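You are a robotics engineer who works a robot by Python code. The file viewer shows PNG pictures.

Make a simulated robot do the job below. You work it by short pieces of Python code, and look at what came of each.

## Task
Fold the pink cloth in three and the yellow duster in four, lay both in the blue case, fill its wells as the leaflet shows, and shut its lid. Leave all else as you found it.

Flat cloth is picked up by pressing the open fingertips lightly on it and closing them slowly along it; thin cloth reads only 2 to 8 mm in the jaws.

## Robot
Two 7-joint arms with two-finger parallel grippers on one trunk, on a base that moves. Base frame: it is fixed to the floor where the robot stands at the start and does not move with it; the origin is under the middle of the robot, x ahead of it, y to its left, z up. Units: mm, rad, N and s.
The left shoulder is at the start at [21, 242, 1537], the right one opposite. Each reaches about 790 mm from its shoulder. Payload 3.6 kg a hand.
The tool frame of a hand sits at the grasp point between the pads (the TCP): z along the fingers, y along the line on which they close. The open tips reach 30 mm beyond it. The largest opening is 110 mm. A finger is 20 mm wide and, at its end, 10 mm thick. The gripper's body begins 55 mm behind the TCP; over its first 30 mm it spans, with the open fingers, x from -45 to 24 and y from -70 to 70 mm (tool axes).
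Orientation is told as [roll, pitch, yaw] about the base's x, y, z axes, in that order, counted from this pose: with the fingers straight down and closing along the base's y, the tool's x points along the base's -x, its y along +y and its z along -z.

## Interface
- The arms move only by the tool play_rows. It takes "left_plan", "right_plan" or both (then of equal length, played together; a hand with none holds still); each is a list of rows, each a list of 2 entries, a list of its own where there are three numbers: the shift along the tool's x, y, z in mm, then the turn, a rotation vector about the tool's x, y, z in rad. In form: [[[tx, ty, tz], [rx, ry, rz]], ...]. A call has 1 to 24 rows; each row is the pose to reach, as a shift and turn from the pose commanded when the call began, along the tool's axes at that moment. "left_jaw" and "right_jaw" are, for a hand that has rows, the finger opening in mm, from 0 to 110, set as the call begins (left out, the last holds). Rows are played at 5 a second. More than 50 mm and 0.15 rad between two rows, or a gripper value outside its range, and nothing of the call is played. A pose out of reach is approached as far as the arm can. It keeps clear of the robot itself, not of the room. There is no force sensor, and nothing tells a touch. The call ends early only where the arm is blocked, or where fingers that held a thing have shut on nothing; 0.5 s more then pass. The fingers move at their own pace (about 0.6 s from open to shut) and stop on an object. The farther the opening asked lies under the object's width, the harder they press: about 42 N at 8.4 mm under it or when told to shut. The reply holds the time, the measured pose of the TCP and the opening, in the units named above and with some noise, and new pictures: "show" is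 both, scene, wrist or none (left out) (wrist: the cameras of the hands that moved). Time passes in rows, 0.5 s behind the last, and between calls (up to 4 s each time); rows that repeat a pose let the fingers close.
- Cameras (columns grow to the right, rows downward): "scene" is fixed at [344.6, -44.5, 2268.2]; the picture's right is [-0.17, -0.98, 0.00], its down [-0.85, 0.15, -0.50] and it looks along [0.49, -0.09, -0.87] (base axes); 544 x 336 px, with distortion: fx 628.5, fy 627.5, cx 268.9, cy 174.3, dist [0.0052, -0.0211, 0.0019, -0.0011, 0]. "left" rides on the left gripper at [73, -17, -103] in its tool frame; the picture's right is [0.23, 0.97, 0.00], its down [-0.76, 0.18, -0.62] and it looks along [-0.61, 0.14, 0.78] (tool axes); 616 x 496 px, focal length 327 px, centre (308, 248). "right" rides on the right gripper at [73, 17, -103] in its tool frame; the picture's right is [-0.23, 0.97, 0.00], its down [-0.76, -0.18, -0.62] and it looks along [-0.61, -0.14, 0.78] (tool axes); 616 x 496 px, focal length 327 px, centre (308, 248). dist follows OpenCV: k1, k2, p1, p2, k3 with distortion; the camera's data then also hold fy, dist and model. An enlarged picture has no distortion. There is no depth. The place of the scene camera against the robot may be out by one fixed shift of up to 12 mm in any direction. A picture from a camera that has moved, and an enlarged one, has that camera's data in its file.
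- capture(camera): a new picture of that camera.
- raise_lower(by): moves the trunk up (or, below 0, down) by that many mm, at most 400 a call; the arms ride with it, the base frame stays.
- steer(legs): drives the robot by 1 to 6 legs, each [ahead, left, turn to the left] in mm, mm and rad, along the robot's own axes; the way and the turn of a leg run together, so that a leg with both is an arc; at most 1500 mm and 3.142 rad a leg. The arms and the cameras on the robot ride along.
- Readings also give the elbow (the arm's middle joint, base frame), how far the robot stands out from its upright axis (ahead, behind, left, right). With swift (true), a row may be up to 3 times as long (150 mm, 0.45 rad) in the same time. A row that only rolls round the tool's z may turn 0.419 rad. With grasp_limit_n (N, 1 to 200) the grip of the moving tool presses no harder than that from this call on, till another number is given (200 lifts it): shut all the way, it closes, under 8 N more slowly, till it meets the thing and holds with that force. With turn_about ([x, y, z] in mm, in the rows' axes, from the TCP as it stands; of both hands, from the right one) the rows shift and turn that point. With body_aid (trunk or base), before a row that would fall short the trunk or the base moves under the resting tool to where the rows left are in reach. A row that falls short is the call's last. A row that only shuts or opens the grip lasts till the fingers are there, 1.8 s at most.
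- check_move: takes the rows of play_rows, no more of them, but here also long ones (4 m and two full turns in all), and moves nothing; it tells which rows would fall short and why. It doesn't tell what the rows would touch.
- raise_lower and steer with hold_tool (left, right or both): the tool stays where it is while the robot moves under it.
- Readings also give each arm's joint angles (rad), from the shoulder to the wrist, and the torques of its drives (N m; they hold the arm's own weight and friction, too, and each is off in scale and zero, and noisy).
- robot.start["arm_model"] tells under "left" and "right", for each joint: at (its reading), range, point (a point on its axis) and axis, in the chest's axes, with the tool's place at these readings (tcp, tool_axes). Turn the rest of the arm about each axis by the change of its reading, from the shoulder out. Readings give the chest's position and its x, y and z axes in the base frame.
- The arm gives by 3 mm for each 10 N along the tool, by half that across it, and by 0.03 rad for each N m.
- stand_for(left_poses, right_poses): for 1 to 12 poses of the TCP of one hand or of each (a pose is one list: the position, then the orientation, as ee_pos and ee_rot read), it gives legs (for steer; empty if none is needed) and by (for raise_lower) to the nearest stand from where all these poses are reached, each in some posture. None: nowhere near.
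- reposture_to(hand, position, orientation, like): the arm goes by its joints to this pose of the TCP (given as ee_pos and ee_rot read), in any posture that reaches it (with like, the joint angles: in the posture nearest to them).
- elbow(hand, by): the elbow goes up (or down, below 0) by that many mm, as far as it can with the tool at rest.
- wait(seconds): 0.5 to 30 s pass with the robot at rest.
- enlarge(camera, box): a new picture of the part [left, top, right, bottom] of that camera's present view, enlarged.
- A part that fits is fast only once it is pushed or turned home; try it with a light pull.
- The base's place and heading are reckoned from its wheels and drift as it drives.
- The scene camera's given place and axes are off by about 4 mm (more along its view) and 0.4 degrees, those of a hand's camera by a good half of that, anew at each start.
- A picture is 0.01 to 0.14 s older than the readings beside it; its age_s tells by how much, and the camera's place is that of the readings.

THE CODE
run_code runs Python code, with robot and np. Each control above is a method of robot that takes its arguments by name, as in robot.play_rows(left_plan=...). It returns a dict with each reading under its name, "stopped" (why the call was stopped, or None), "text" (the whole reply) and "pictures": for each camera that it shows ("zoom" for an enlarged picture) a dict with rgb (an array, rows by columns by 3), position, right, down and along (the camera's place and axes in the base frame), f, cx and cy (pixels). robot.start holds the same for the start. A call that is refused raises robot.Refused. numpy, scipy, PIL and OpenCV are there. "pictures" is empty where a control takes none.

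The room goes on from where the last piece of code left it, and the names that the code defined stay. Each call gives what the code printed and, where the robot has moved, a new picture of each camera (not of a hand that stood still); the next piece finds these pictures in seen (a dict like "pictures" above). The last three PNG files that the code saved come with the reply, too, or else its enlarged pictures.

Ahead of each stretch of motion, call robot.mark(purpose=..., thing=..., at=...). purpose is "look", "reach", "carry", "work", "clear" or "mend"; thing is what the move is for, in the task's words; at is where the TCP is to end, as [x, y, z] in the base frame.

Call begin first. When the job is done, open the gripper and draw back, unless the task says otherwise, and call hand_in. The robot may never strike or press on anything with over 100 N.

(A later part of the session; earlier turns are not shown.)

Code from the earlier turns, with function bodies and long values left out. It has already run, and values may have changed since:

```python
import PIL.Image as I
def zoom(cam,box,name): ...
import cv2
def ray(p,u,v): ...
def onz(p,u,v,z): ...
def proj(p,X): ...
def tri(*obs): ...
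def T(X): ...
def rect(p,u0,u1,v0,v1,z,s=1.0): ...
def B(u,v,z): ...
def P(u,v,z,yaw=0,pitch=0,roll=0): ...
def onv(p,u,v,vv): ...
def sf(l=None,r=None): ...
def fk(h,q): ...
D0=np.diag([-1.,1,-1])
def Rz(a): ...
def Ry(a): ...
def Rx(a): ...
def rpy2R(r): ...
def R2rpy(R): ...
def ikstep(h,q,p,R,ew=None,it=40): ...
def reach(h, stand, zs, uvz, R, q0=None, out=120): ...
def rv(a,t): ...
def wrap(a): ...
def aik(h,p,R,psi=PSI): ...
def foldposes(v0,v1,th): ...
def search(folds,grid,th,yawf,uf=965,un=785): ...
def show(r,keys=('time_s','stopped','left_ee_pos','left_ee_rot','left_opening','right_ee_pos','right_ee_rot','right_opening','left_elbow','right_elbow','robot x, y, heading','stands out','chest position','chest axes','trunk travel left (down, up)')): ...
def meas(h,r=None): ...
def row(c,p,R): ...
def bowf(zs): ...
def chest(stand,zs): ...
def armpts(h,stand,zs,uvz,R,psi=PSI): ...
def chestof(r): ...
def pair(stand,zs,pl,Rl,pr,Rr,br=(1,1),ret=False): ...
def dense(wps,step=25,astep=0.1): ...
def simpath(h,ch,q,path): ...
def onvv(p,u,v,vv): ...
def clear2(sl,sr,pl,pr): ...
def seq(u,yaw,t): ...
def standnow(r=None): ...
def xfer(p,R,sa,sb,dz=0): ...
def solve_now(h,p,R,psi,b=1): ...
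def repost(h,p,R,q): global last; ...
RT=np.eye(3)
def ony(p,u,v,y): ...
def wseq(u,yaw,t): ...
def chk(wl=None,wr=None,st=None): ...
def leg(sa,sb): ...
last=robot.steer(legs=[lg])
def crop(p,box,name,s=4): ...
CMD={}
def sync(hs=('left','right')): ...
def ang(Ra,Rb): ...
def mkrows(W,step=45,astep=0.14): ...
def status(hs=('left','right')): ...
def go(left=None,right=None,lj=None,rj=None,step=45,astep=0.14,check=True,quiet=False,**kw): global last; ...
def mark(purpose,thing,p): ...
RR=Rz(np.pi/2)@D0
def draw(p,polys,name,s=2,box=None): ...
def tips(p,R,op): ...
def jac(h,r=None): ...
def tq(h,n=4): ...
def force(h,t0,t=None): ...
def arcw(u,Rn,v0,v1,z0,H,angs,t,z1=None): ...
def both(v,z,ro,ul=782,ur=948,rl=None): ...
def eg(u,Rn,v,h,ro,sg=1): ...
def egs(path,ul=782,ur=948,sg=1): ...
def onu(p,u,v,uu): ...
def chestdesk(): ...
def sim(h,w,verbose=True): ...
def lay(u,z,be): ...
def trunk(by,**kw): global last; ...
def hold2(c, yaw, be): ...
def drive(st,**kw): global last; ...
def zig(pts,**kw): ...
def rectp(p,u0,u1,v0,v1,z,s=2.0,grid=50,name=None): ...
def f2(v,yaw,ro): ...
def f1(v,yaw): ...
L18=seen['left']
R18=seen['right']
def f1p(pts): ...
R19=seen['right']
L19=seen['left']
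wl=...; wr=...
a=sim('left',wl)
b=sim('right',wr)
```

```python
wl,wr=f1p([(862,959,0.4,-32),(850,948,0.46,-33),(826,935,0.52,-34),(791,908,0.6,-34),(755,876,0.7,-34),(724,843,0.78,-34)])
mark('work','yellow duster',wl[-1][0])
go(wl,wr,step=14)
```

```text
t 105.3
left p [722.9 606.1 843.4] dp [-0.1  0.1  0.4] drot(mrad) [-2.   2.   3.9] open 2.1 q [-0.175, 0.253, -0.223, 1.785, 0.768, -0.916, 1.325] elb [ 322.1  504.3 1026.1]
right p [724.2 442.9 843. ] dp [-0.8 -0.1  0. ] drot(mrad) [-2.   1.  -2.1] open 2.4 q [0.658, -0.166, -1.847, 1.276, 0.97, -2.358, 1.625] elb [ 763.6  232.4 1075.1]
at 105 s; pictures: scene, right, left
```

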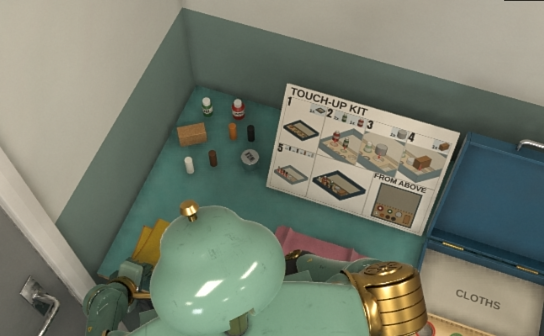

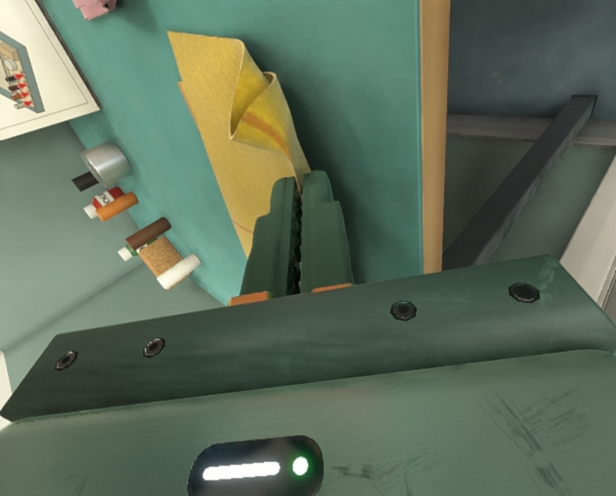

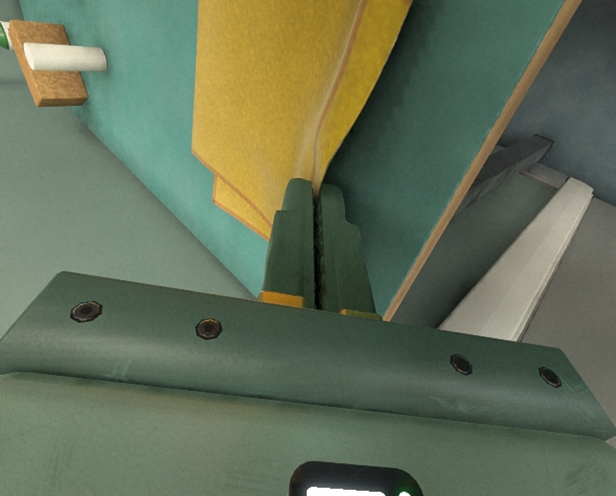

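```python
R20=seen['right'];L20=seen['left']
print('L corners',[T(onz(L20,*uv,804)) for uv in ((193,151),(214,202),(198,0),(268,240),(215,176))])
print('R corners',[T(onz(R20,*uv,804)) for uv in ((167,32),(178,83),(243,40),(275,75),(245,255))])
for uv in ((232,137),(245,42),(274,74)): print([T(onv(R20,*uv,vv)) for vv in (390,400,410)])
z1=zoom('right',[140,10,360,200],'z1.png');z2=zoom('scene',[100,200,180,280],'z2.png')
```

```text
L corners [array([872.4, 645.4, 804. ]), array([842.1, 672.2, 804. ]), array([870.3, 552.7, 804. ]), array([780.2, 664.7, 804. ]), array([843. , 650.7, 804. ])]
R corners [array([851.9, 370.8, 804. ]), array([866.3, 397.5, 804. ]), array([782.1, 381. , 804. ]), array([766.2, 395.9, 804. ]), array([884. , 552.5, 804. ])]
[array([700.9, 390. , 870.1]), array([732.1, 400. , 853.4]), array([763.3, 410. , 836.6])]
[array([879. , 390. , 735.5]), array([999.6, 400. , 651.2]), array([1120.1,  410. ,  566.9])]
[array([739.2, 390. , 825.4]), array([789.7, 400. , 786.2]), array([840.1, 410. , 747. ])]
at 105 s; pictures: z1.png, z2.png
```

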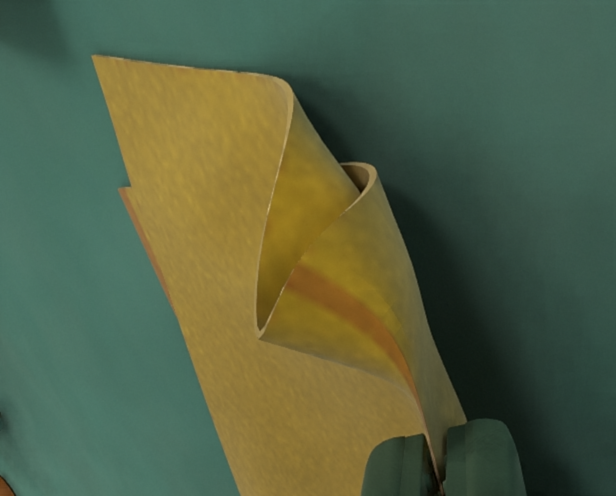

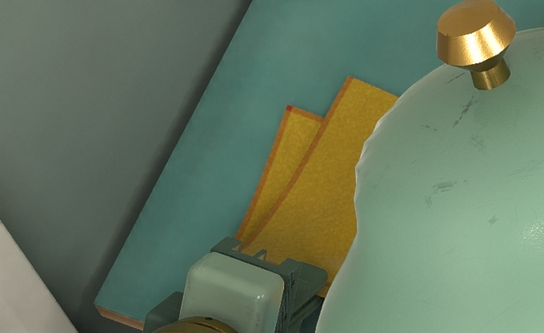

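```python
wl,wr=f1p([(720,846,0.78,-34),(700,870,0.75,-34)])
mark('clear','yellow duster',wl[-1][0])
go(wl,wr,lj=16,rj=16,step=[3,16],quiet=True)
wl=[((740,606,905),Ry(-0.5)@Rz(1.1)@D0),((835,606,885),Ry(-0.1)@Rz(0.1)@D0)]
wr=[((740,430,905),Ry(-0.5)@Rz(1.1)@D0),((835,408,885),Ry(-0.1)@Rz(0.1)@D0)]
a=sim('left',wl);b=sim('right',wr);assert a['E'][:,1].max()<600
mark('mend','yellow duster',wl[-1][0])
go(wl,wr,lj=50,rj=50,step=35)
```

```text
left err 0.0 mg [0.95, 0.58, 1.83, 0.55, 1.78, 0.98, 1.57] Emin [ 306.9  513.1 1028.9] Emax [ 526.6  603.6 1076.9] Wmax [ 816.   615.8 1076.5]
right err 0.0 mg [1.67, 0.27, 0.84, 0.81, 1.71, 0.29, 0.73] Emin [ 761.1  119.1 1058.9] Emax [ 824.8  220.3 1067.1] Wmax [ 816.   442.5 1076.5]
Traceback (most recent call last):
  File "code79", line 6, in <module>
    a=sim('left',wl);b=sim('right',wr);assert a['E'][:,1].max()<600
                                              ^^^^^^^^^^^^^^^^^^^^^
AssertionError
at 107 s; pictures: scene, right, left
```

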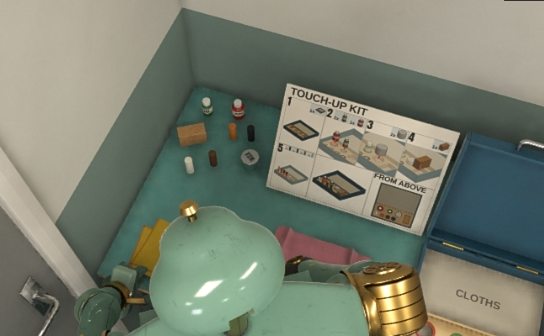

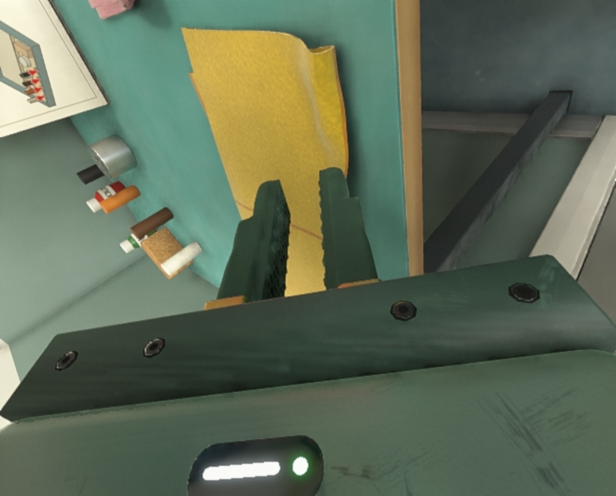

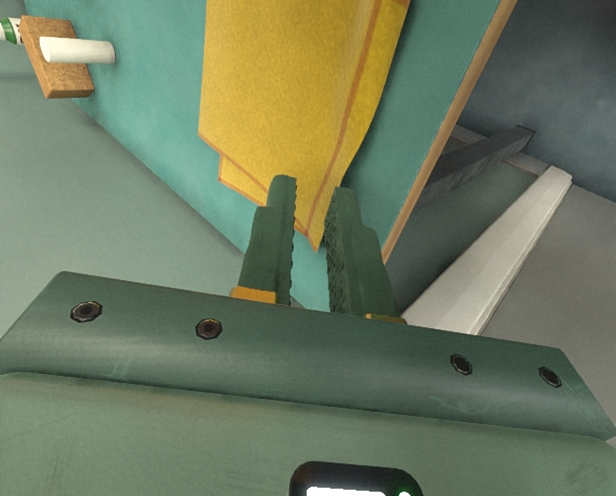

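```python
R21=seen['right'];L21=seen['left']
a=rectp(L21,690,920,340,720,806,1.6);b=rectp(R21,690,920,340,720,806,1.6);I.fromarray(np.hstack([a,b])).save('m.png')
print('L',[T(onz(L21,*uv,804)) for uv in ((198,134),(218,180),(207,0),(316,251))],'R',[T(onz(R21,*uv,804)) for uv in ((182,28),(190,73),(334,46),(238,205))])
WL=[((740,590,905),Ry(-0.5)@Rz(1.1)@D0),((845,606,885),Ry(-0.1)@Rz(0)@D0),((862,608,832),Rz(-0.05)@D0),((820,610,910),Ry(-0.3)@D0),((835,618,865),Ry(-0.15)@Rz(0.08)@D0)]
WR=[((740,420,905),Ry(-0.5)@Rz(1.1)@D0),((835,408,885),Ry(-0.1)@Rz(0)@D0),((845,408,832),Rz(-0.05)@D0),((820,430,910),Ry(-0.3)@D0),((850,445,865),Ry(-0.15)@Rz(0.08)@D0)]
for st in (standnow(),(540,200,0.6),(545,190,0.55),(560,180,0.6)):
    for h,w in (('left',WL),('right',WR)):
        s=simpath(h,chest(st,1329),last[h+'_joint angles'],dense([xfer(*CMD[h],standnow(),st)]+w,step=20,astep=0.08))
        i=s['E'][:,1].argmax();print(np.array(st),h,s['err'].max().round(),s['mg'].min(0).round(2).tolist(),s['E'][i])
```

```text
L [array([876.1, 647. , 804. ]), array([845.1, 673.8, 804. ]), array([870.1, 554.3, 804. ]), array([732.3, 669. , 804. ])] R [array([851.5, 371. , 804. ]), array([864.9, 397.2, 804. ]), array([727.9, 392.1, 804. ]), array([876.5, 513. , 804. ])]
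[506.  247.3   0.6] left 0.0 [0.94, 0.42, 1.75, 0.53, 1.78, 1.0, 1.56] [ 475.7  620.2 1066.1]
[506.  247.3   0.6] right 0.0 [1.63, 0.26, 0.85, 0.78, 1.73, 0.26, 0.48] [ 761.9  219.3 1065.9]
[540.  200.    0.6] left 0.0 [0.94, 0.58, 1.78, 0.52, 1.69, 1.02, 1.59] [ 474.9  602.5 1076. ]
[540.  200.    0.6] right 0.0 [1.67, 0.23, 0.84, 0.99, 1.78, 0.3, 0.46] [ 790.2  176.2 1068.3]
[545.  190.    0.6] left 0.0 [0.93, 0.66, 1.82, 0.49, 1.67, 1.02, 1.59] [ 474.6  606.  1080.3]
[545.  190.    0.6] right 0.0 [1.71, 0.19, 0.83, 1.08, 1.8, 0.31, 0.5] [ 792.3  168.6 1077. ]
[560.  180.    0.6] left 0.0 [0.93, 0.65, 1.79, 0.51, 1.66, 1.03, 1.6] [ 475.   593.3 1081.7]
[560.  180.    0.6] right 0.0 [1.68, 0.17, 0.84, 1.06, 1.8, 0.31, 0.45] [ 799.4  172.7 1075.5]
at 107 s; pictures: m.png
```

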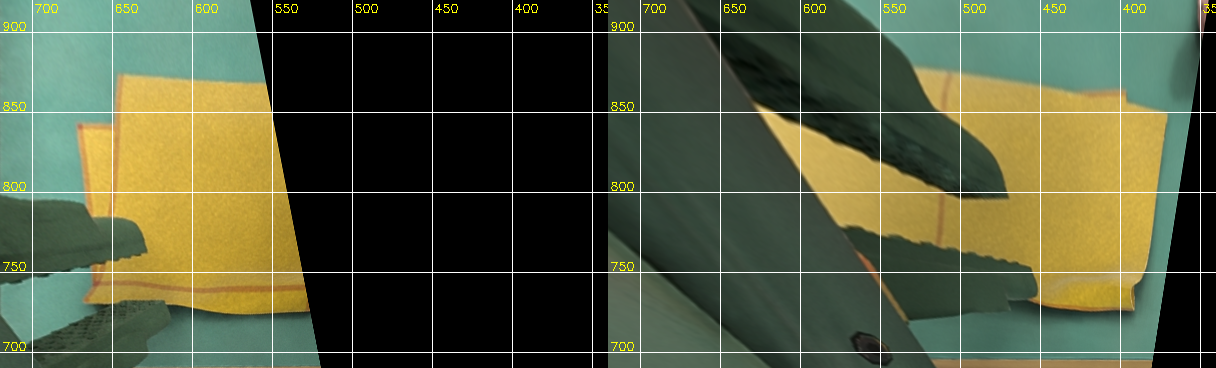

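```python
def jpath(h,q):
    c,Rc=chestdesk();q0=np.array(last[h+'_joint angles']);out=[]
    for s in np.linspace(0,1,9):
        t,Rt,pts,_=fk(h,q0+(q-q0)*s);out.append(np.r_[Rc@t+c,Rc@pts[3]+c])
    return np.array(out)
pL=np.array([858,606,880.]);RLh=Rz(-0.05)@D0
q=solve_now('left',pL,RLh,0.1);J=jpath('left',q);print(q.round(2).tolist());print(J.round())
s=simpath('left',chestdesk(),q,dense([(pL,RLh)]+WL[2:],step=20,astep=0.08));print(s['err'].max(),s['mg'].min(0).round(2).tolist(),s['E'].max(0))
assert J[:,2].min()>862 and J[:,4].max()<580 and J[:,1].max()<635 and s['E'][:,1].max()<585
mark('mend','yellow duster',pL)
repost('left',pL,RLh,q);CMD['left']=(pL,RLh)
wr=[((745,425,900),Ry(-0.5)@Rz(1.1)@D0),((840,408,880),Rz(-0.1)@D0)]
mark('mend','yellow duster',wr[-1][0])
go(right=wr,rj=50,step=40)
```

```text
[0.6, -0.17, -0.27, 1.06, 0.66, -2.0, 0.32]
[[ 698.  606.  870.  298.  503. 1033.]
 [ 717.  614.  851.  333.  506. 1024.]
 [ 738.  619.  838.  370.  510. 1019.]
 [ 759.  620.  830.  407.  513. 1018.]
 [ 781.  620.  829.  444.  517. 1022.]
 [ 802.  617.  833.  481.  520. 1031.]
 [ 823.  613.  843.  516.  522. 1044.]
 [ 841.  610.  859.  550.  523. 1061.]
 [ 858.  606.  880.  581.  523. 1081.]]
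1.6462875024256712e-05 [1.46, 0.24, 2.22, 0.77, 2.13, 0.93, 2.67] [ 590.7  535.6 1092.3]
Traceback (most recent call last):
  File "code81", line 9, in <module>
    assert J[:,2].min()>862 and J[:,4].max()<580 and J[:,1].max()<635 and s['E'][:,1].max()<585
           ^^^^^^^^^^^^^^^^^^^^^^^^^^^^^^^^^^^^^^^^^^^^^^^^^^^^^^^^^^^^^^^^^^^^^^^^^^^^^^^^^^^^
AssertionError
at 107 s; pictures: none, as the robot has not moved
```

```python
wl=[((745,590,900),Ry(-0.5)@Rz(1.1)@D0),((855,585,880),Rz(0.1)@D0)]
wr=[((745,425,900),Ry(-0.5)@Rz(1.1)@D0),((840,408,880),Rz(-0.1)@D0)]
a=sim('left',wl);b=sim('right',wr);i=a['E'][:,1].argmax();print(a['E'][i],a['E'][-1])
assert a['E'][:,1].max()<600
mark('mend','yellow duster',wl[-1][0])
go(wl,wr,lj=50,rj=50,step=40)
last=robot.elbow(hand='left',by=-15);status(['left'])
```

```text
left err 0.0 mg [0.95, 0.45, 1.82, 0.56, 1.78, 0.92, 1.56] Emin [ 307.5  511.2 1025.7] Emax [ 566.2  586.3 1090.2] Wmax [ 855.   605.1 1074. ]
right err 0.0 mg [1.65, 0.27, 0.84, 0.81, 1.65, 0.3, 0.63] Emin [ 761.9  119.4 1056.9] Emax [ 821.   219.8 1067.1] Wmax [ 840.   441.8 1073.8]
[ 508.2  586.3 1060.5] [ 566.2  580.1 1090.2]
t 109.9
left p [854.5 585.4 880.9] dp [-0.5  0.4  0.9] drot(mrad) [-5.2  1.5 -2.3] open 50.0 q [0.686, 0.045, -0.74, 1.129, 1.084, -1.953, 0.757] elb [ 565.2  579.8 1089.1]
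right p [839.8 407.8 880.3] dp [-0.2 -0.2  0.3] drot(mrad) [-0.1 -1.  -4.3] open 50.4 q [0.485, 0.215, -0.93, 1.627, 1.206, -2.128, 2.379] elb [ 817.1  118.9 1054. ]
left p [854.5 585.  880.3] dp [-0.5  0.   0.3] drot(mrad) [-7.  -0.7  1.7] open 50.0 q [0.609, -0.058, -0.527, 1.126, 0.906, -2.016, 0.661] elb [ 567.3  548.6 1079.1]
at 111 s; pictures: scene, right, left
```

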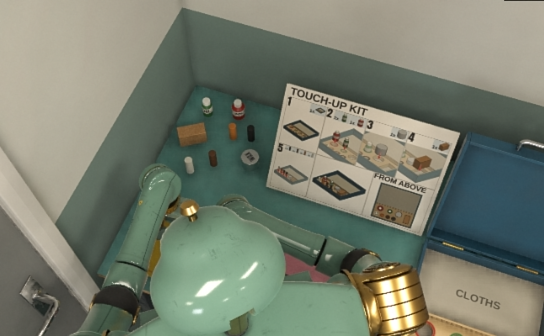

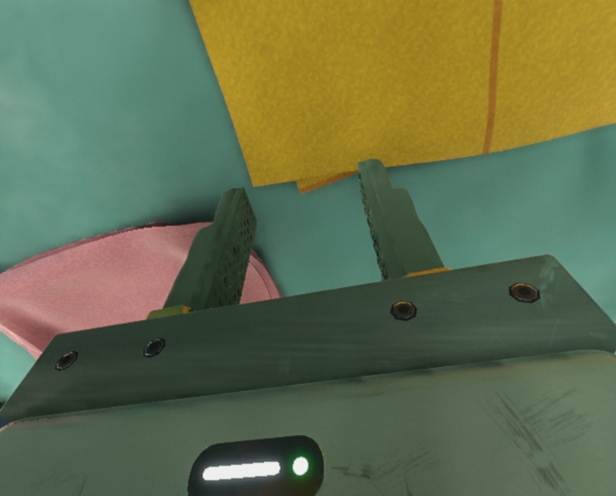

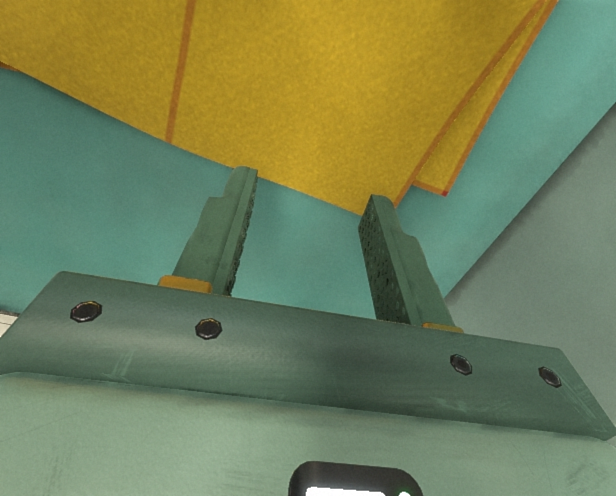

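```python
R22=seen['right'];L22=seen['left']
a=rectp(L22,700,1000,350,720,805,1.6);b=rectp(R22,700,1000,150,640,805,1.6);I.fromarray(np.hstack([a,b])).save('m.png')
print('L',[T(onz(L22,*uv,804)) for uv in ((360,215),(400,200),(445,195),(412,184),(170,143),(260,177),(15,70))])
print('R',[T(onz(R22,*uv,804)) for uv in ((252,187),(300,192),(355,174),(488,153),(615,123),(190,5))])
```

```text
L [array([882.4, 628.5, 804. ]), array([864. , 647.5, 804. ]), array([851.7, 672. , 804. ]), array([851.8, 648.9, 804. ]), array([873.9, 508.1, 804. ]), array([877.6, 560.8, 804. ]), array([861.3, 432.8, 804. ])]
R [array([846.4, 368.6, 804. ]), array([859.1, 395. , 804. ]), array([858.4, 429.9, 804. ]), array([870.3, 504.4, 804. ]), array([874.7, 568.7, 804. ]), array([756.5, 380.8, 804. ])]
at 111 s; pictures: m.png
```

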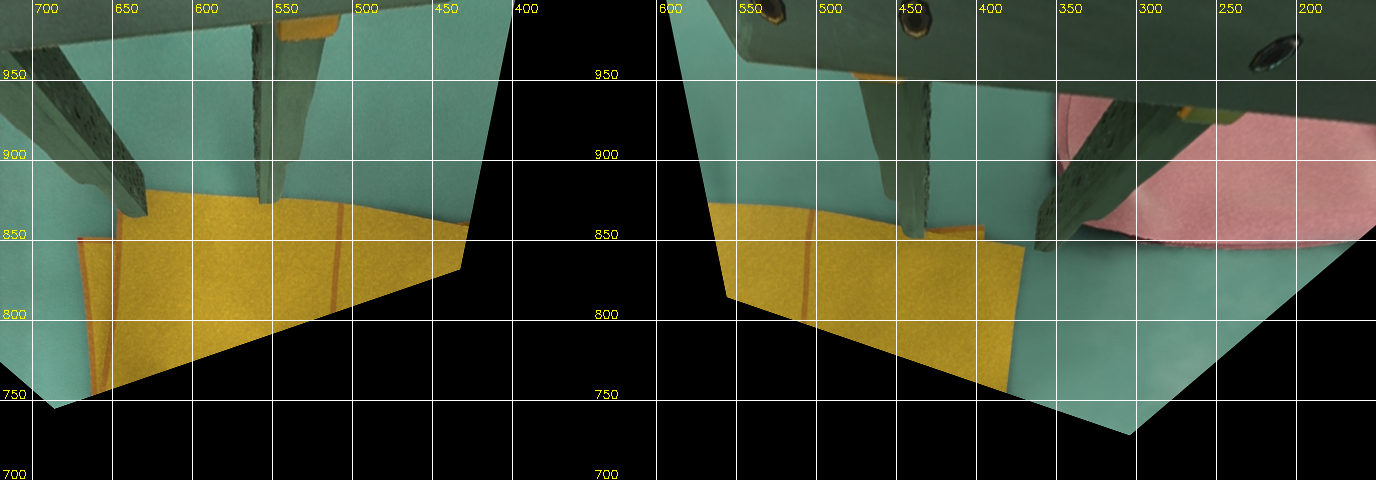

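```python
RLp=Rz(-0.06)@D0;RRp=Rz(-0.17)@Rx(0.025)@D0
pl=np.array([871,609,0.]);pr=np.array([843,405.5,0.])
a=sim('left',[(pl+[0,0,832],RLp)]);assert a['E'][:,1].max()<595
mark('mend','yellow duster',pl+[0,0,831])
go(left=[(pl+[0,0,842],RLp)],right=[(pr+[0,0,842],RRp)],step=25,quiet=True)
T0={h:np.array(last[h+'_joint torques']) for h in ('left','right')}
def press(P,zz,tries=4,fmin=3.0):
    for k in range(tries):
        go(**{h:[(np.r_[P[h][0][:2],zz[h]],P[h][1])] for h in P},step=5,check=False,quiet=True)
        d={h:(round(meas(h)[0][2]-zz[h],1),round(force(h,T0[h])[2],1)) for h in zz};print(zz,d)
        need=[h for h in zz if d[h][0]<1.2 and d[h][1]<fmin+1]
        if not need:break
        for h in need: zz[h]-=1.5
    return zz
zz=press({'left':(pl,RLp),'right':(pr,RRp)},{'left':829.5,'right':830.5})
```

```text
left err 0.0 mg [1.8, 0.33, 1.93, 0.68, 1.98, 0.97, 2.46] Emin [ 575.3  554.5 1086.4] Emax [ 599.   560.4 1108.3] Wmax [ 871.   609.1 1054. ]
{'left': 829.5, 'right': 830.5} {'left': (np.float64(2.5), np.float64(5.7)), 'right': (np.float64(1.8), np.float64(9.4))}
at 112 s; pictures: scene, right, left
```

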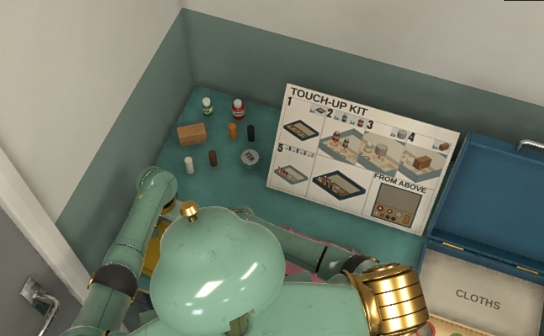

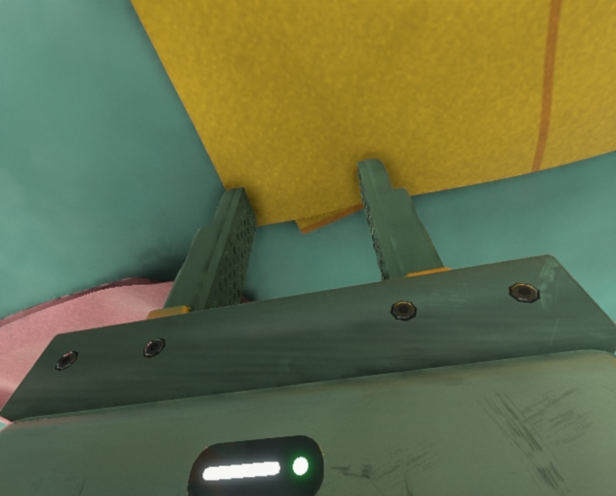

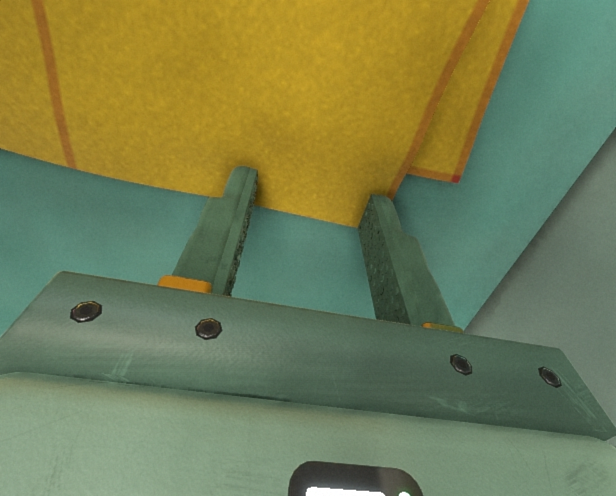

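```python
pics=[]
for op,d in ((36,7),(22,14),(0,18)):
    go(left=[(np.r_[pl[:2],829.5]-d*RLp[:,1],RLp)],right=[(np.r_[pr[:2],831]+d*RRp[:,1]*[1,1,0],RRp)],lj=op,rj=op,step=8,check=False,quiet=True,show='wrist')
    print(op,[(last[h+'_opening'],force(h,T0[h]),meas(h)[0]) for h in T0])
    pics.append(np.hstack([last['pictures'][h]['rgb'][60:300,150:490] for h in ('left','right')]))
I.fromarray(cv2.resize(np.vstack(pics),None,fx=1.4,fy=1.4,interpolation=cv2.INTER_CUBIC)).save('s.png')
```

```text
36 [(34.8, array([1.7, 1.1, 4.6]), array([870.9, 602.5, 831.7])), (35.6, array([-0.8, -6.1,  6.9]), array([843.2, 411.9, 831.8]))]
22 [(21.6, array([-1.1,  1.2,  6. ]), array([870.4, 595.6, 831.8])), (21.8, array([-0.9, -3.8,  5.6]), array([844.7, 419.4, 832.1]))]
0 [(9.3, array([ 0.1, -1.1,  5.6]), array([870.5, 590.6, 831.8])), (4.2, array([-1. , -1.1,  4.6]), array([845.3, 423.3, 832.1]))]
at 115 s; pictures: scene, right, left, s.png
```

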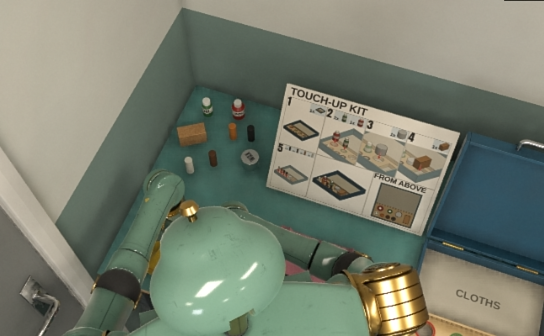

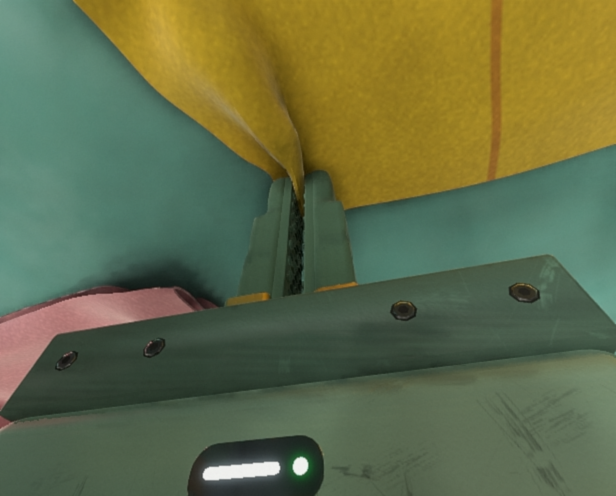

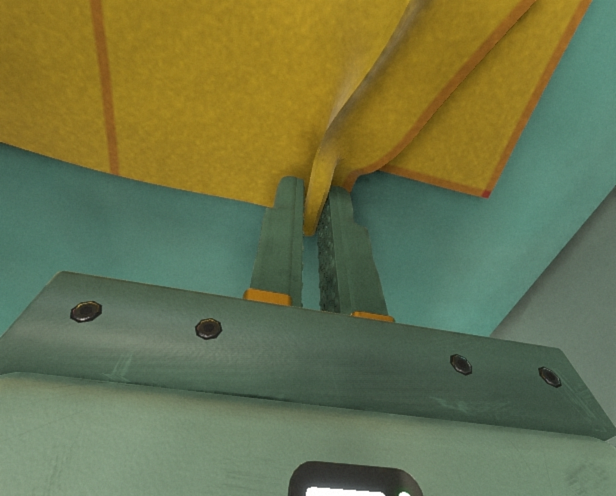

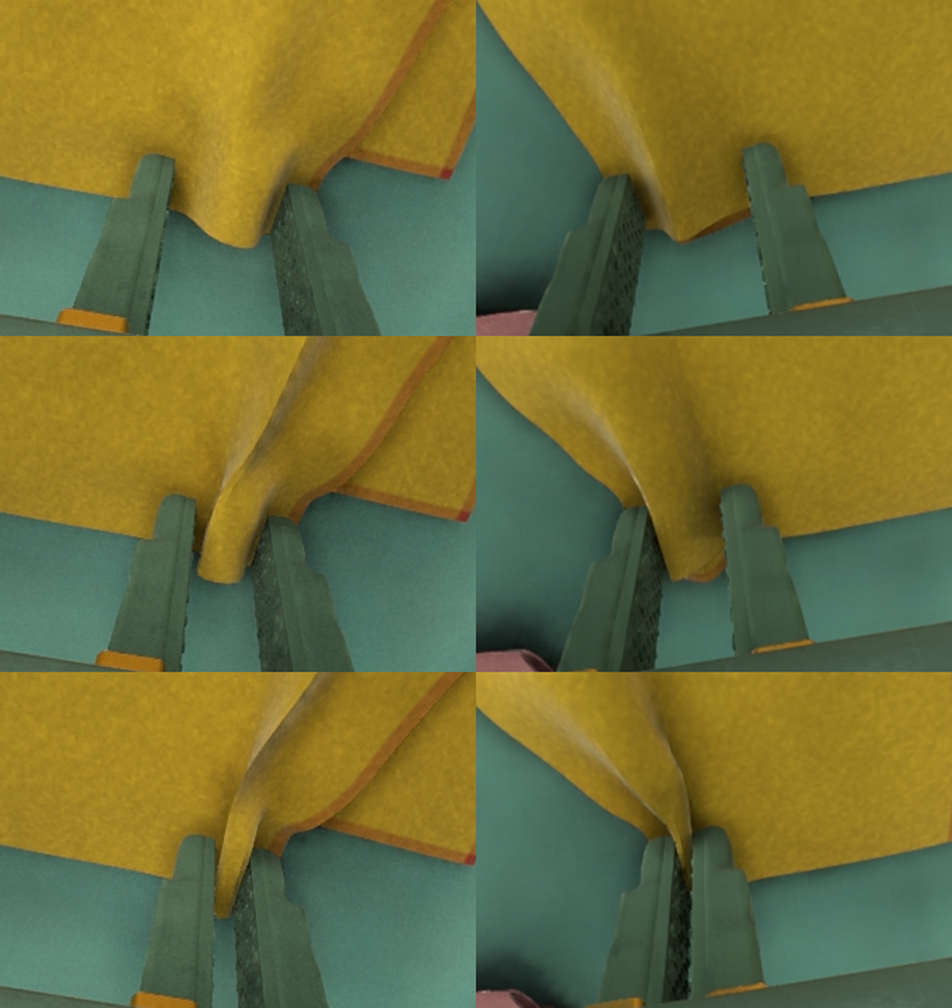

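```python
z1=zoom('right',[220,100,380,230],'z1.png');z2=zoom('left',[250,110,410,250],'z2.png')
print(last['left_opening'],robot.capture(camera='left')['text'][:200])
```

```text
9.3 taken
at 115 s; pictures: z1.png, z2.png
```

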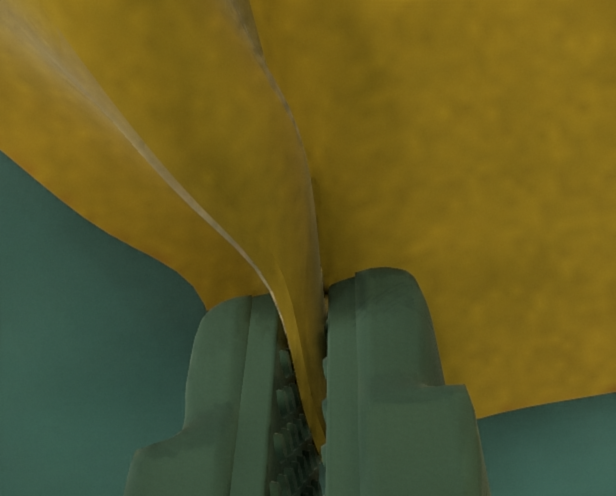

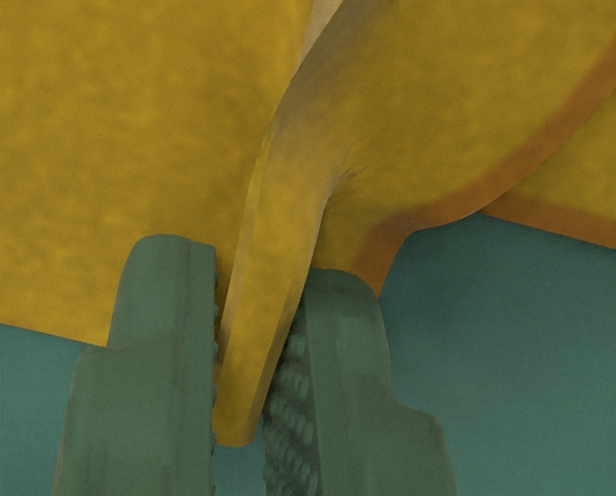

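```python
go(left=[((858,594,866),Ry(-0.1)@RLp)],right=[((836,422,866),Ry(-0.1)@Rz(-0.12)@D0)],step=12)
```

```text
t 116.4
left p [857.2 593.4 866. ] dp [-0.8 -0.6  0. ] drot(mrad) [-0.8  3.9 -2.1] open 9.3 q [0.585, 0.009, -0.581, 1.154, 0.876, -1.829, 0.428] elb [ 551.3  560.1 1073.1]
right p [835.8 422.3 866.1] dp [-0.2  0.3  0.1] drot(mrad) [ 3.7 -2.2 -1.3] open 4.2 q [0.483, 0.168, -0.991, 1.567, 1.04, -2.054, 2.388] elb [ 807.6  131.9 1052.9]
at 116 s; pictures: scene, right, left
```

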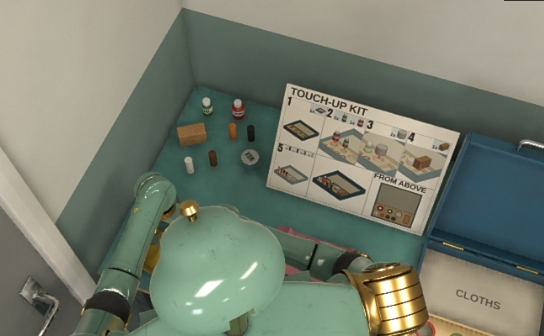

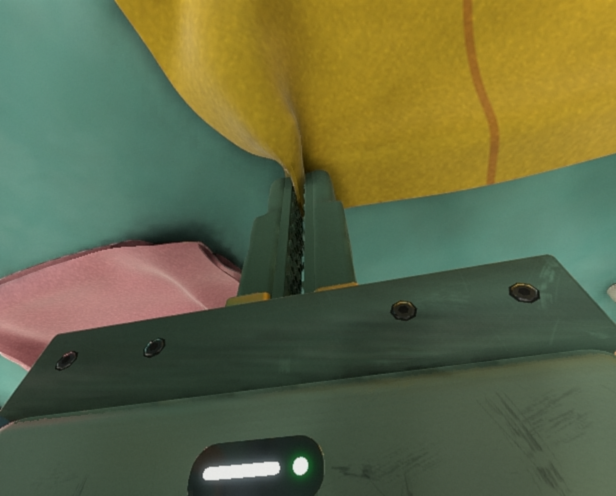

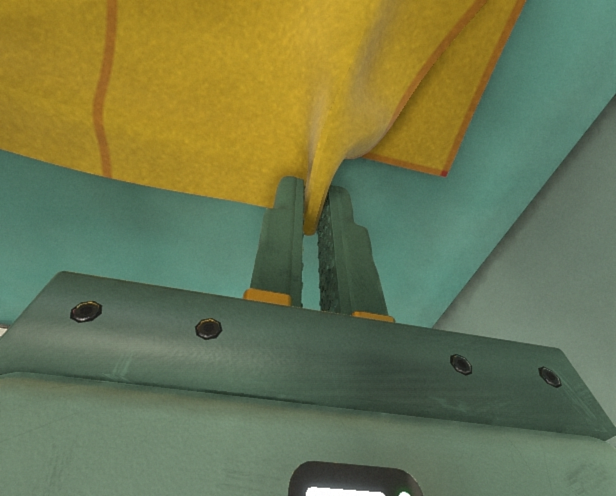

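```python
R23=seen['right'];L23=seen['left']
print(proj(R23,RT@np.array([859,395,803.])),proj(R23,RT@np.array([820,394,803.])),proj(R23,RT@np.array([780,393,803.])),proj(L23,RT@np.array([859,430,803.])),proj(L23,RT@np.array([857,480,803.])))
print(T(onz(L23,446,175,804)),T(onz(L23,372,160,804)))
draw(R23,[([(859,395,803),(857,530,803),(730,530,803),(730,392,803)],(0,255,255))],'r.png',2,(100,0,616,300))
```

```text
[275.1 205.8] [242.6 149.3] [197.   70.3] [-25.1 101.8] [ 84.  115.8]
[856.3 667.9 804. ] [854.7 625.5 804. ]
at 116 s; pictures: r.png
```

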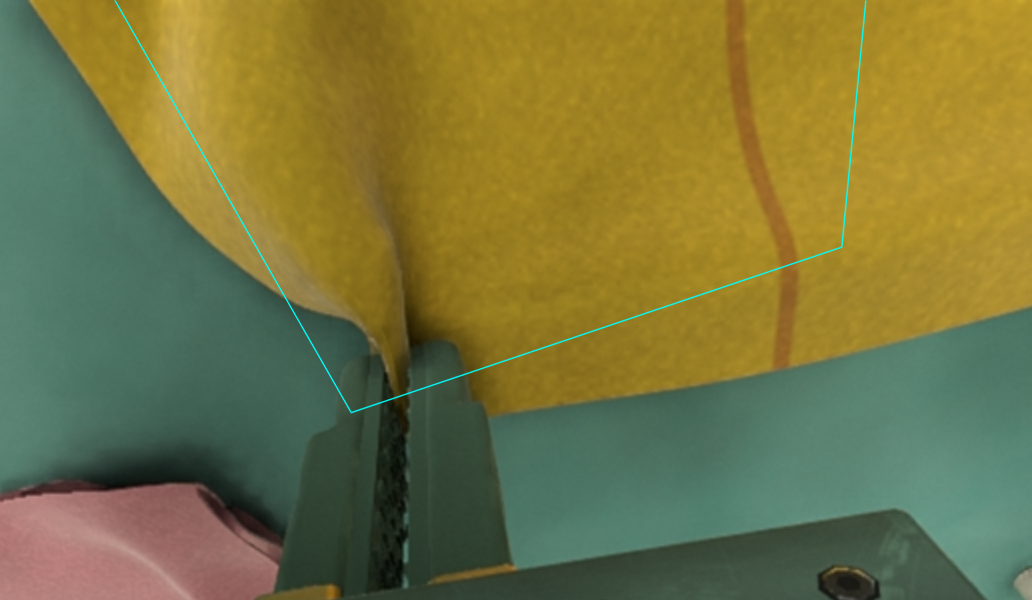

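```python
go(right=[((836,420,868),CMD['right'][1]),((845,425,890),Rz(-0.05)@D0)],rj=50,step=[2,12],quiet=True)
wl=[((866,607,858),Ry(-0.05)@Rz(0.0)@D0),((868,622,852),Rz(0.06)@D0)]
a=sim('left',wl);assert a['E'][:,1].max()<598
go(left=wl,step=8)
R24=robot.capture(camera='right')['pictures']['right'];I.fromarray(R24['rgb']).save('r.png')
```

```text
left err 0.0 mg [1.82, 0.35, 1.99, 0.79, 2.0, 1.08, 2.57] Emin [ 573.3  562.9 1088. ] Emax [ 590.6  566.3 1103.2] Wmax [ 868.   622.  1047.8]
t 119.2
left p [867.3 622.2 852.4] dp [-0.7  0.2  0.4] drot(mrad) [-4.  -0.2 -0.3] open 9.2 q [0.73, -0.047, -0.559, 0.834, 0.855, -1.756, 0.433] elb [ 589.5  566.3 1102.1]
at 119 s; pictures: scene, right, left, r.png
```

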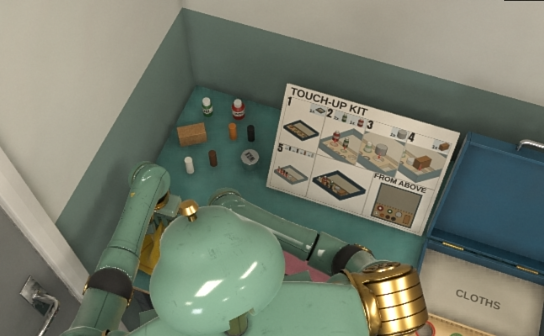

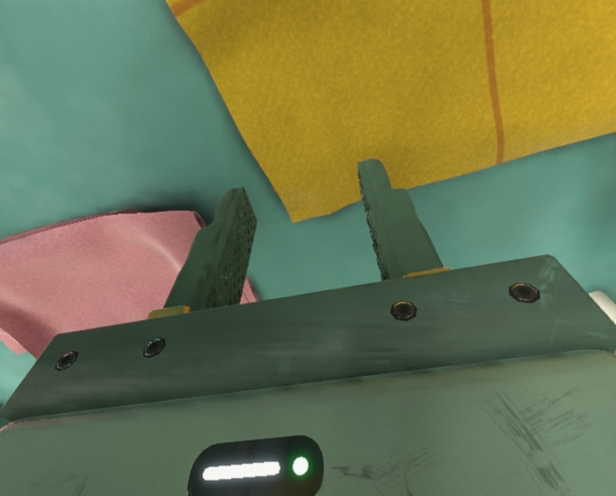

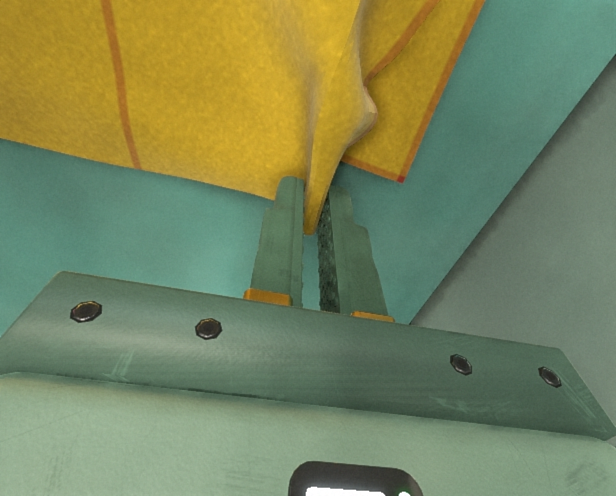

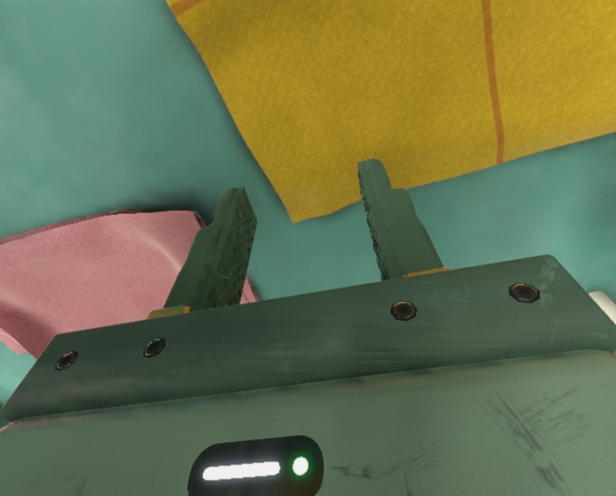

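```python
L24=seen['left']
a=rectp(L24,700,960,350,720,805,1.8);b=rectp(R24,700,960,300,640,805,1.8);I.fromarray(np.hstack([a,b])).save('m.png')
print('L',[T(onz(L24,*uv,804)) for uv in ((403,182),(345,163),(484,0))],[T(onz(L24,*uv,815)) for uv in ((136,168),(0,139))])
print('R',[T(onz(R24,*uv,805)) for uv in ((293,222),(355,203),(500,163),(175,15),(235,120))])
z1=zoom('right',[150,0,420,240],'z1.png')
```

```text
L [array([856.6, 668.3, 804. ]), array([855.4, 636.4, 804. ]), array([781.1, 663. , 804. ])] [array([881. , 542.5, 815. ]), array([883.8, 486. , 815. ])]
R [array([889.6, 401.2, 805. ]), array([886.5, 445.1, 805. ]), array([883.2, 535.1, 805. ]), array([763.4, 383.6, 805. ]), array([815.2, 390.9, 805. ])]
at 119 s; pictures: m.png, z1.png
```

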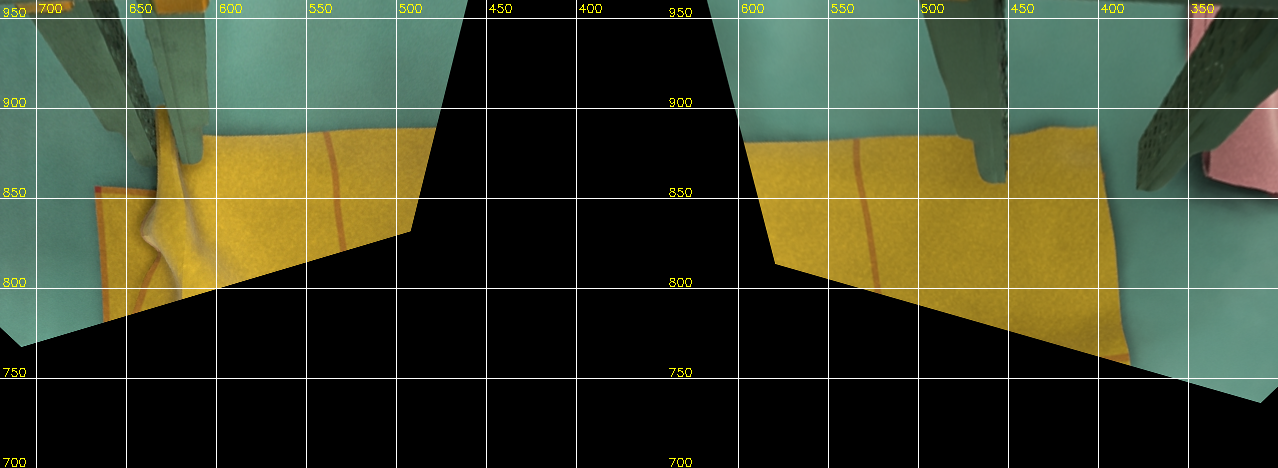

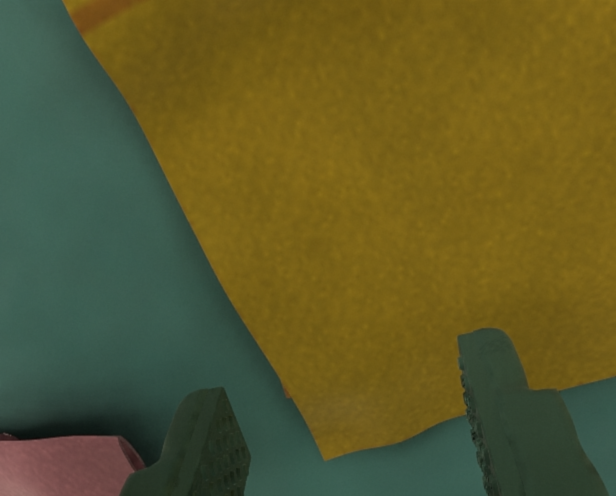

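```python
print('bottom corner',T(onz(z1,287,398,803)))
RRp=Rz(0.06)@D0;pr=np.array([883,437.5,0.])
mark('mend','yellow duster',pr+[0,0,831])
go(right=[(pr+[-8,-2,860],RRp),(pr+[0,0,842],RRp)],step=22,quiet=True)
T0['right']=np.array(last['right_joint torques'])
zz=press({'right':(pr,RRp)},{'right':830})
pics=[]
for op,d in ((36,7),(22,14),(0,18)):
    go(right=[(np.r_[pr[:2],zz['right']]+d*RRp[:,1]*[1,1,0],RRp)],rj=op,step=8,check=False,quiet=True,show='wrist')
    print(op,last['right_opening'],force('right',T0['right']),meas('right')[0])
    pics.append(last['pictures']['right']['rgb'][60:300,150:490])
I.fromarray(cv2.resize(np.hstack(pics),None,fx=1.3,fy=1.3,interpolation=cv2.INTER_CUBIC)).save('s.png')
```

```text
bottom corner [865.5 396.3 803. ]
{'right': 830} {'right': (np.float64(1.8), np.float64(5.2))}
36 35.4 [ 0.1 -1.3  2.6] [882.6 444.4 831.8]
22 21.3 [ 0.1 -2.   2.8] [882.  451.3 831.7]
0 9.3 [-2.  -5.6  6.8] [881.8 455.5 831.7]
at 124 s; pictures: scene, right, s.png
```

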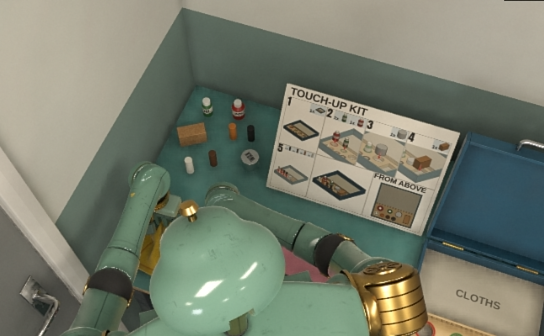

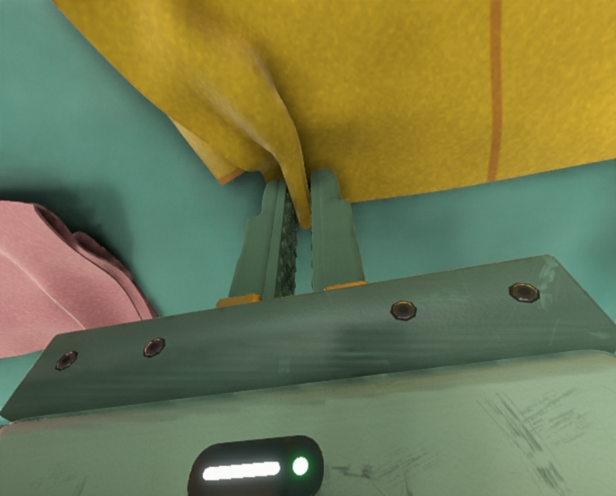

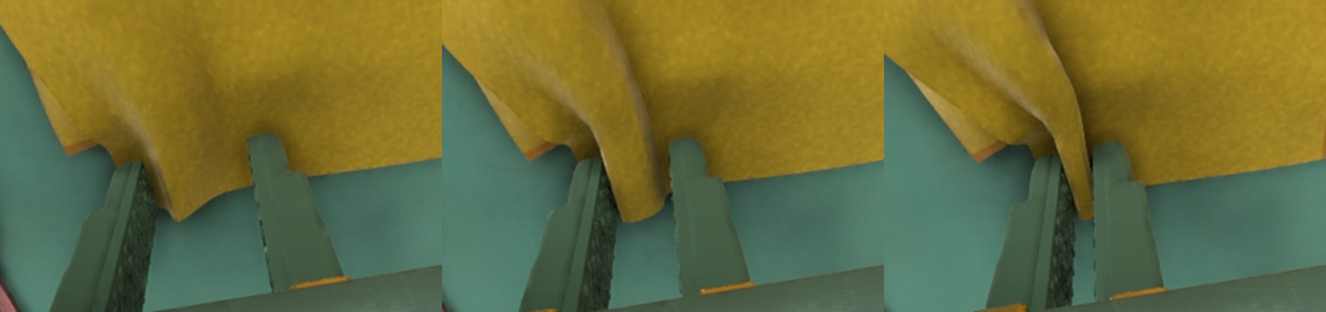

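```python
R25=seen['right'];print('bottom corner',T(onz(R25,222,183,803)))
def yy(pts):
    return [((u-8,v+83,z),Ry(-b)@Rz(0.04)@D0) for u,v,z,b in pts],[((u+8,v-83,z),Ry(-b)@Rz(0.04)@D0) for u,v,z,b in pts]
wl,wr=yy([(868,538,858,0.05),(832,535,905,0.25),(785,532,948,0.5),(756,532,955,0.6),(772,532,942,0.55),(803,532,910,0.42),(828,532,880,0.28),(846,532,862,0.18)])
a=sim('left',wl);b=sim('right',wr);i=a['E'][:,1].argmax();print(a['E'][i]);chk(wl,wr)
```

```text
bottom corner [866.4 419.  803. ]
left err 0.0 mg [1.23, 0.4, 2.01, 0.45, 1.92, 0.97, 2.48] Emin [ 364.9  566.5 1033.1] Emax [ 568.5  575.1 1087.4] Wmax [ 850.5  621.  1114.8]
right err 0.0 mg [1.51, 0.31, 1.41, 0.78, 1.8, 0.16, 0.3] Emin [ 725.7  160.4 1038.7] Emax [ 826.   177.6 1073.3] Wmax [ 874.2  455.2 1114.8]
[ 410.7  575.1 1034.4]
every row is in reach
at 124 s; pictures: scene
```

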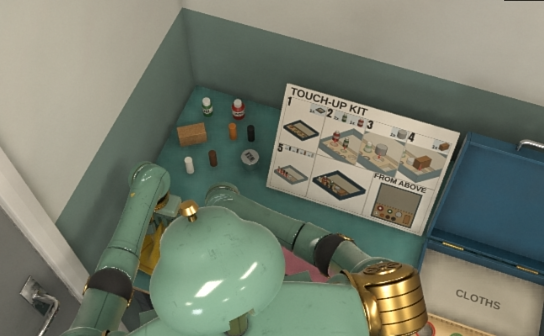

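```python
mark('mend','yellow duster',wl[-1][0])
go(wl[:6],wr[:6],step=16)
```

```text
t 127.6
left p [794.5 614.9 910. ] dp [-0.5 -0.1  0. ] drot(mrad) [ 0.  -3.4 -2.1] open 9.2 q [0.262, 0.241, -0.442, 1.754, 0.883, -1.7, 0.438] elb [ 434.5  571.4 1035.1]
right p [810.4 448.7 910.1] dp [-0.6 -0.3  0.1] drot(mrad) [ 1.7  0.7 -1.3] open 9.3 q [0.431, 0.012, -1.065, 1.637, 0.784, -2.339, 2.442] elb [ 766.6  163.6 1043.9]
at 128 s; pictures: scene, right, left
```

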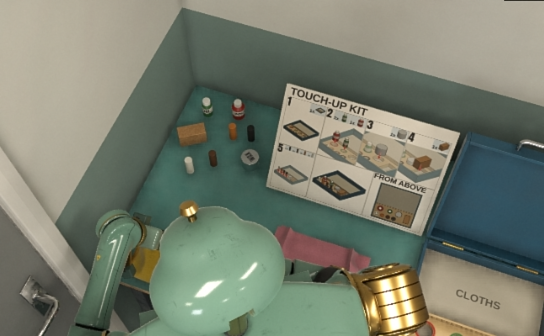

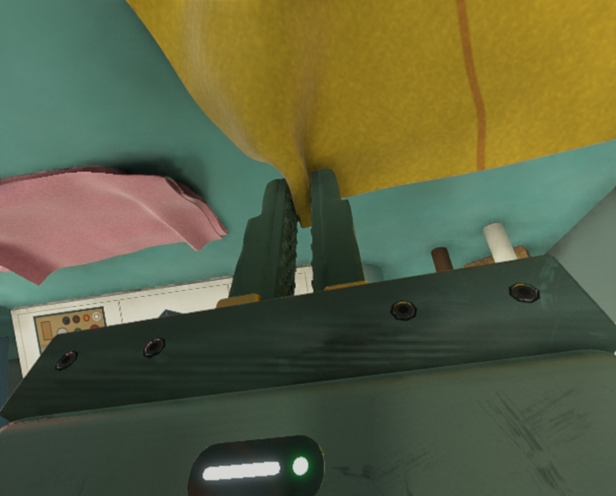

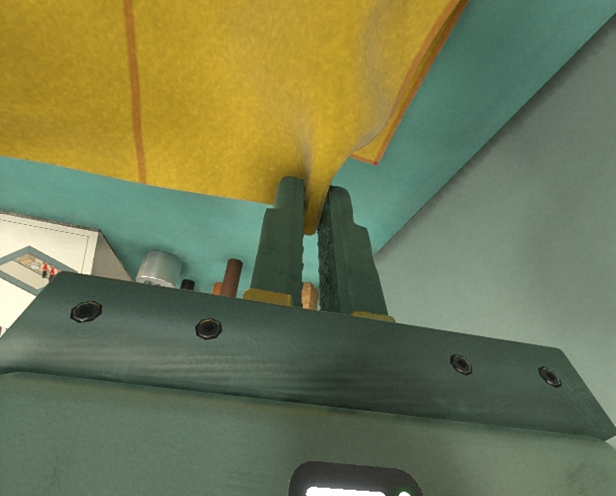

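```python
L26=seen['left'];print(T(onz(L26,378,163,803)),T(onz(L26,352,157,803)),T(onz(L26,466,0,803)))
go(wl[6:],wr[6:],step=14)
L27=last
```

```text
[854.6 670.4 803. ] [855.5 650.6 803. ] [747.6 663.1 803. ]
t 129.3
left p [837.5 614.6 862. ] dp [-0.5 -0.4  0. ] drot(mrad) [-2.7 -0.3  4.6] open 9.2 q [0.49, 0.08, -0.515, 1.29, 0.85, -1.766, 0.45] elb [ 517.7  565.9 1055.9]
right p [853.8 448.3 862.1] dp [-0.2 -0.7  0.1] drot(mrad) [ 0.3 -0.1 -3.9] open 9.3 q [0.536, 0.094, -1.004, 1.435, 0.932, -1.995, 2.182] elb [ 806.3  159.1 1057.9]
at 129 s; pictures: scene, right, left
```

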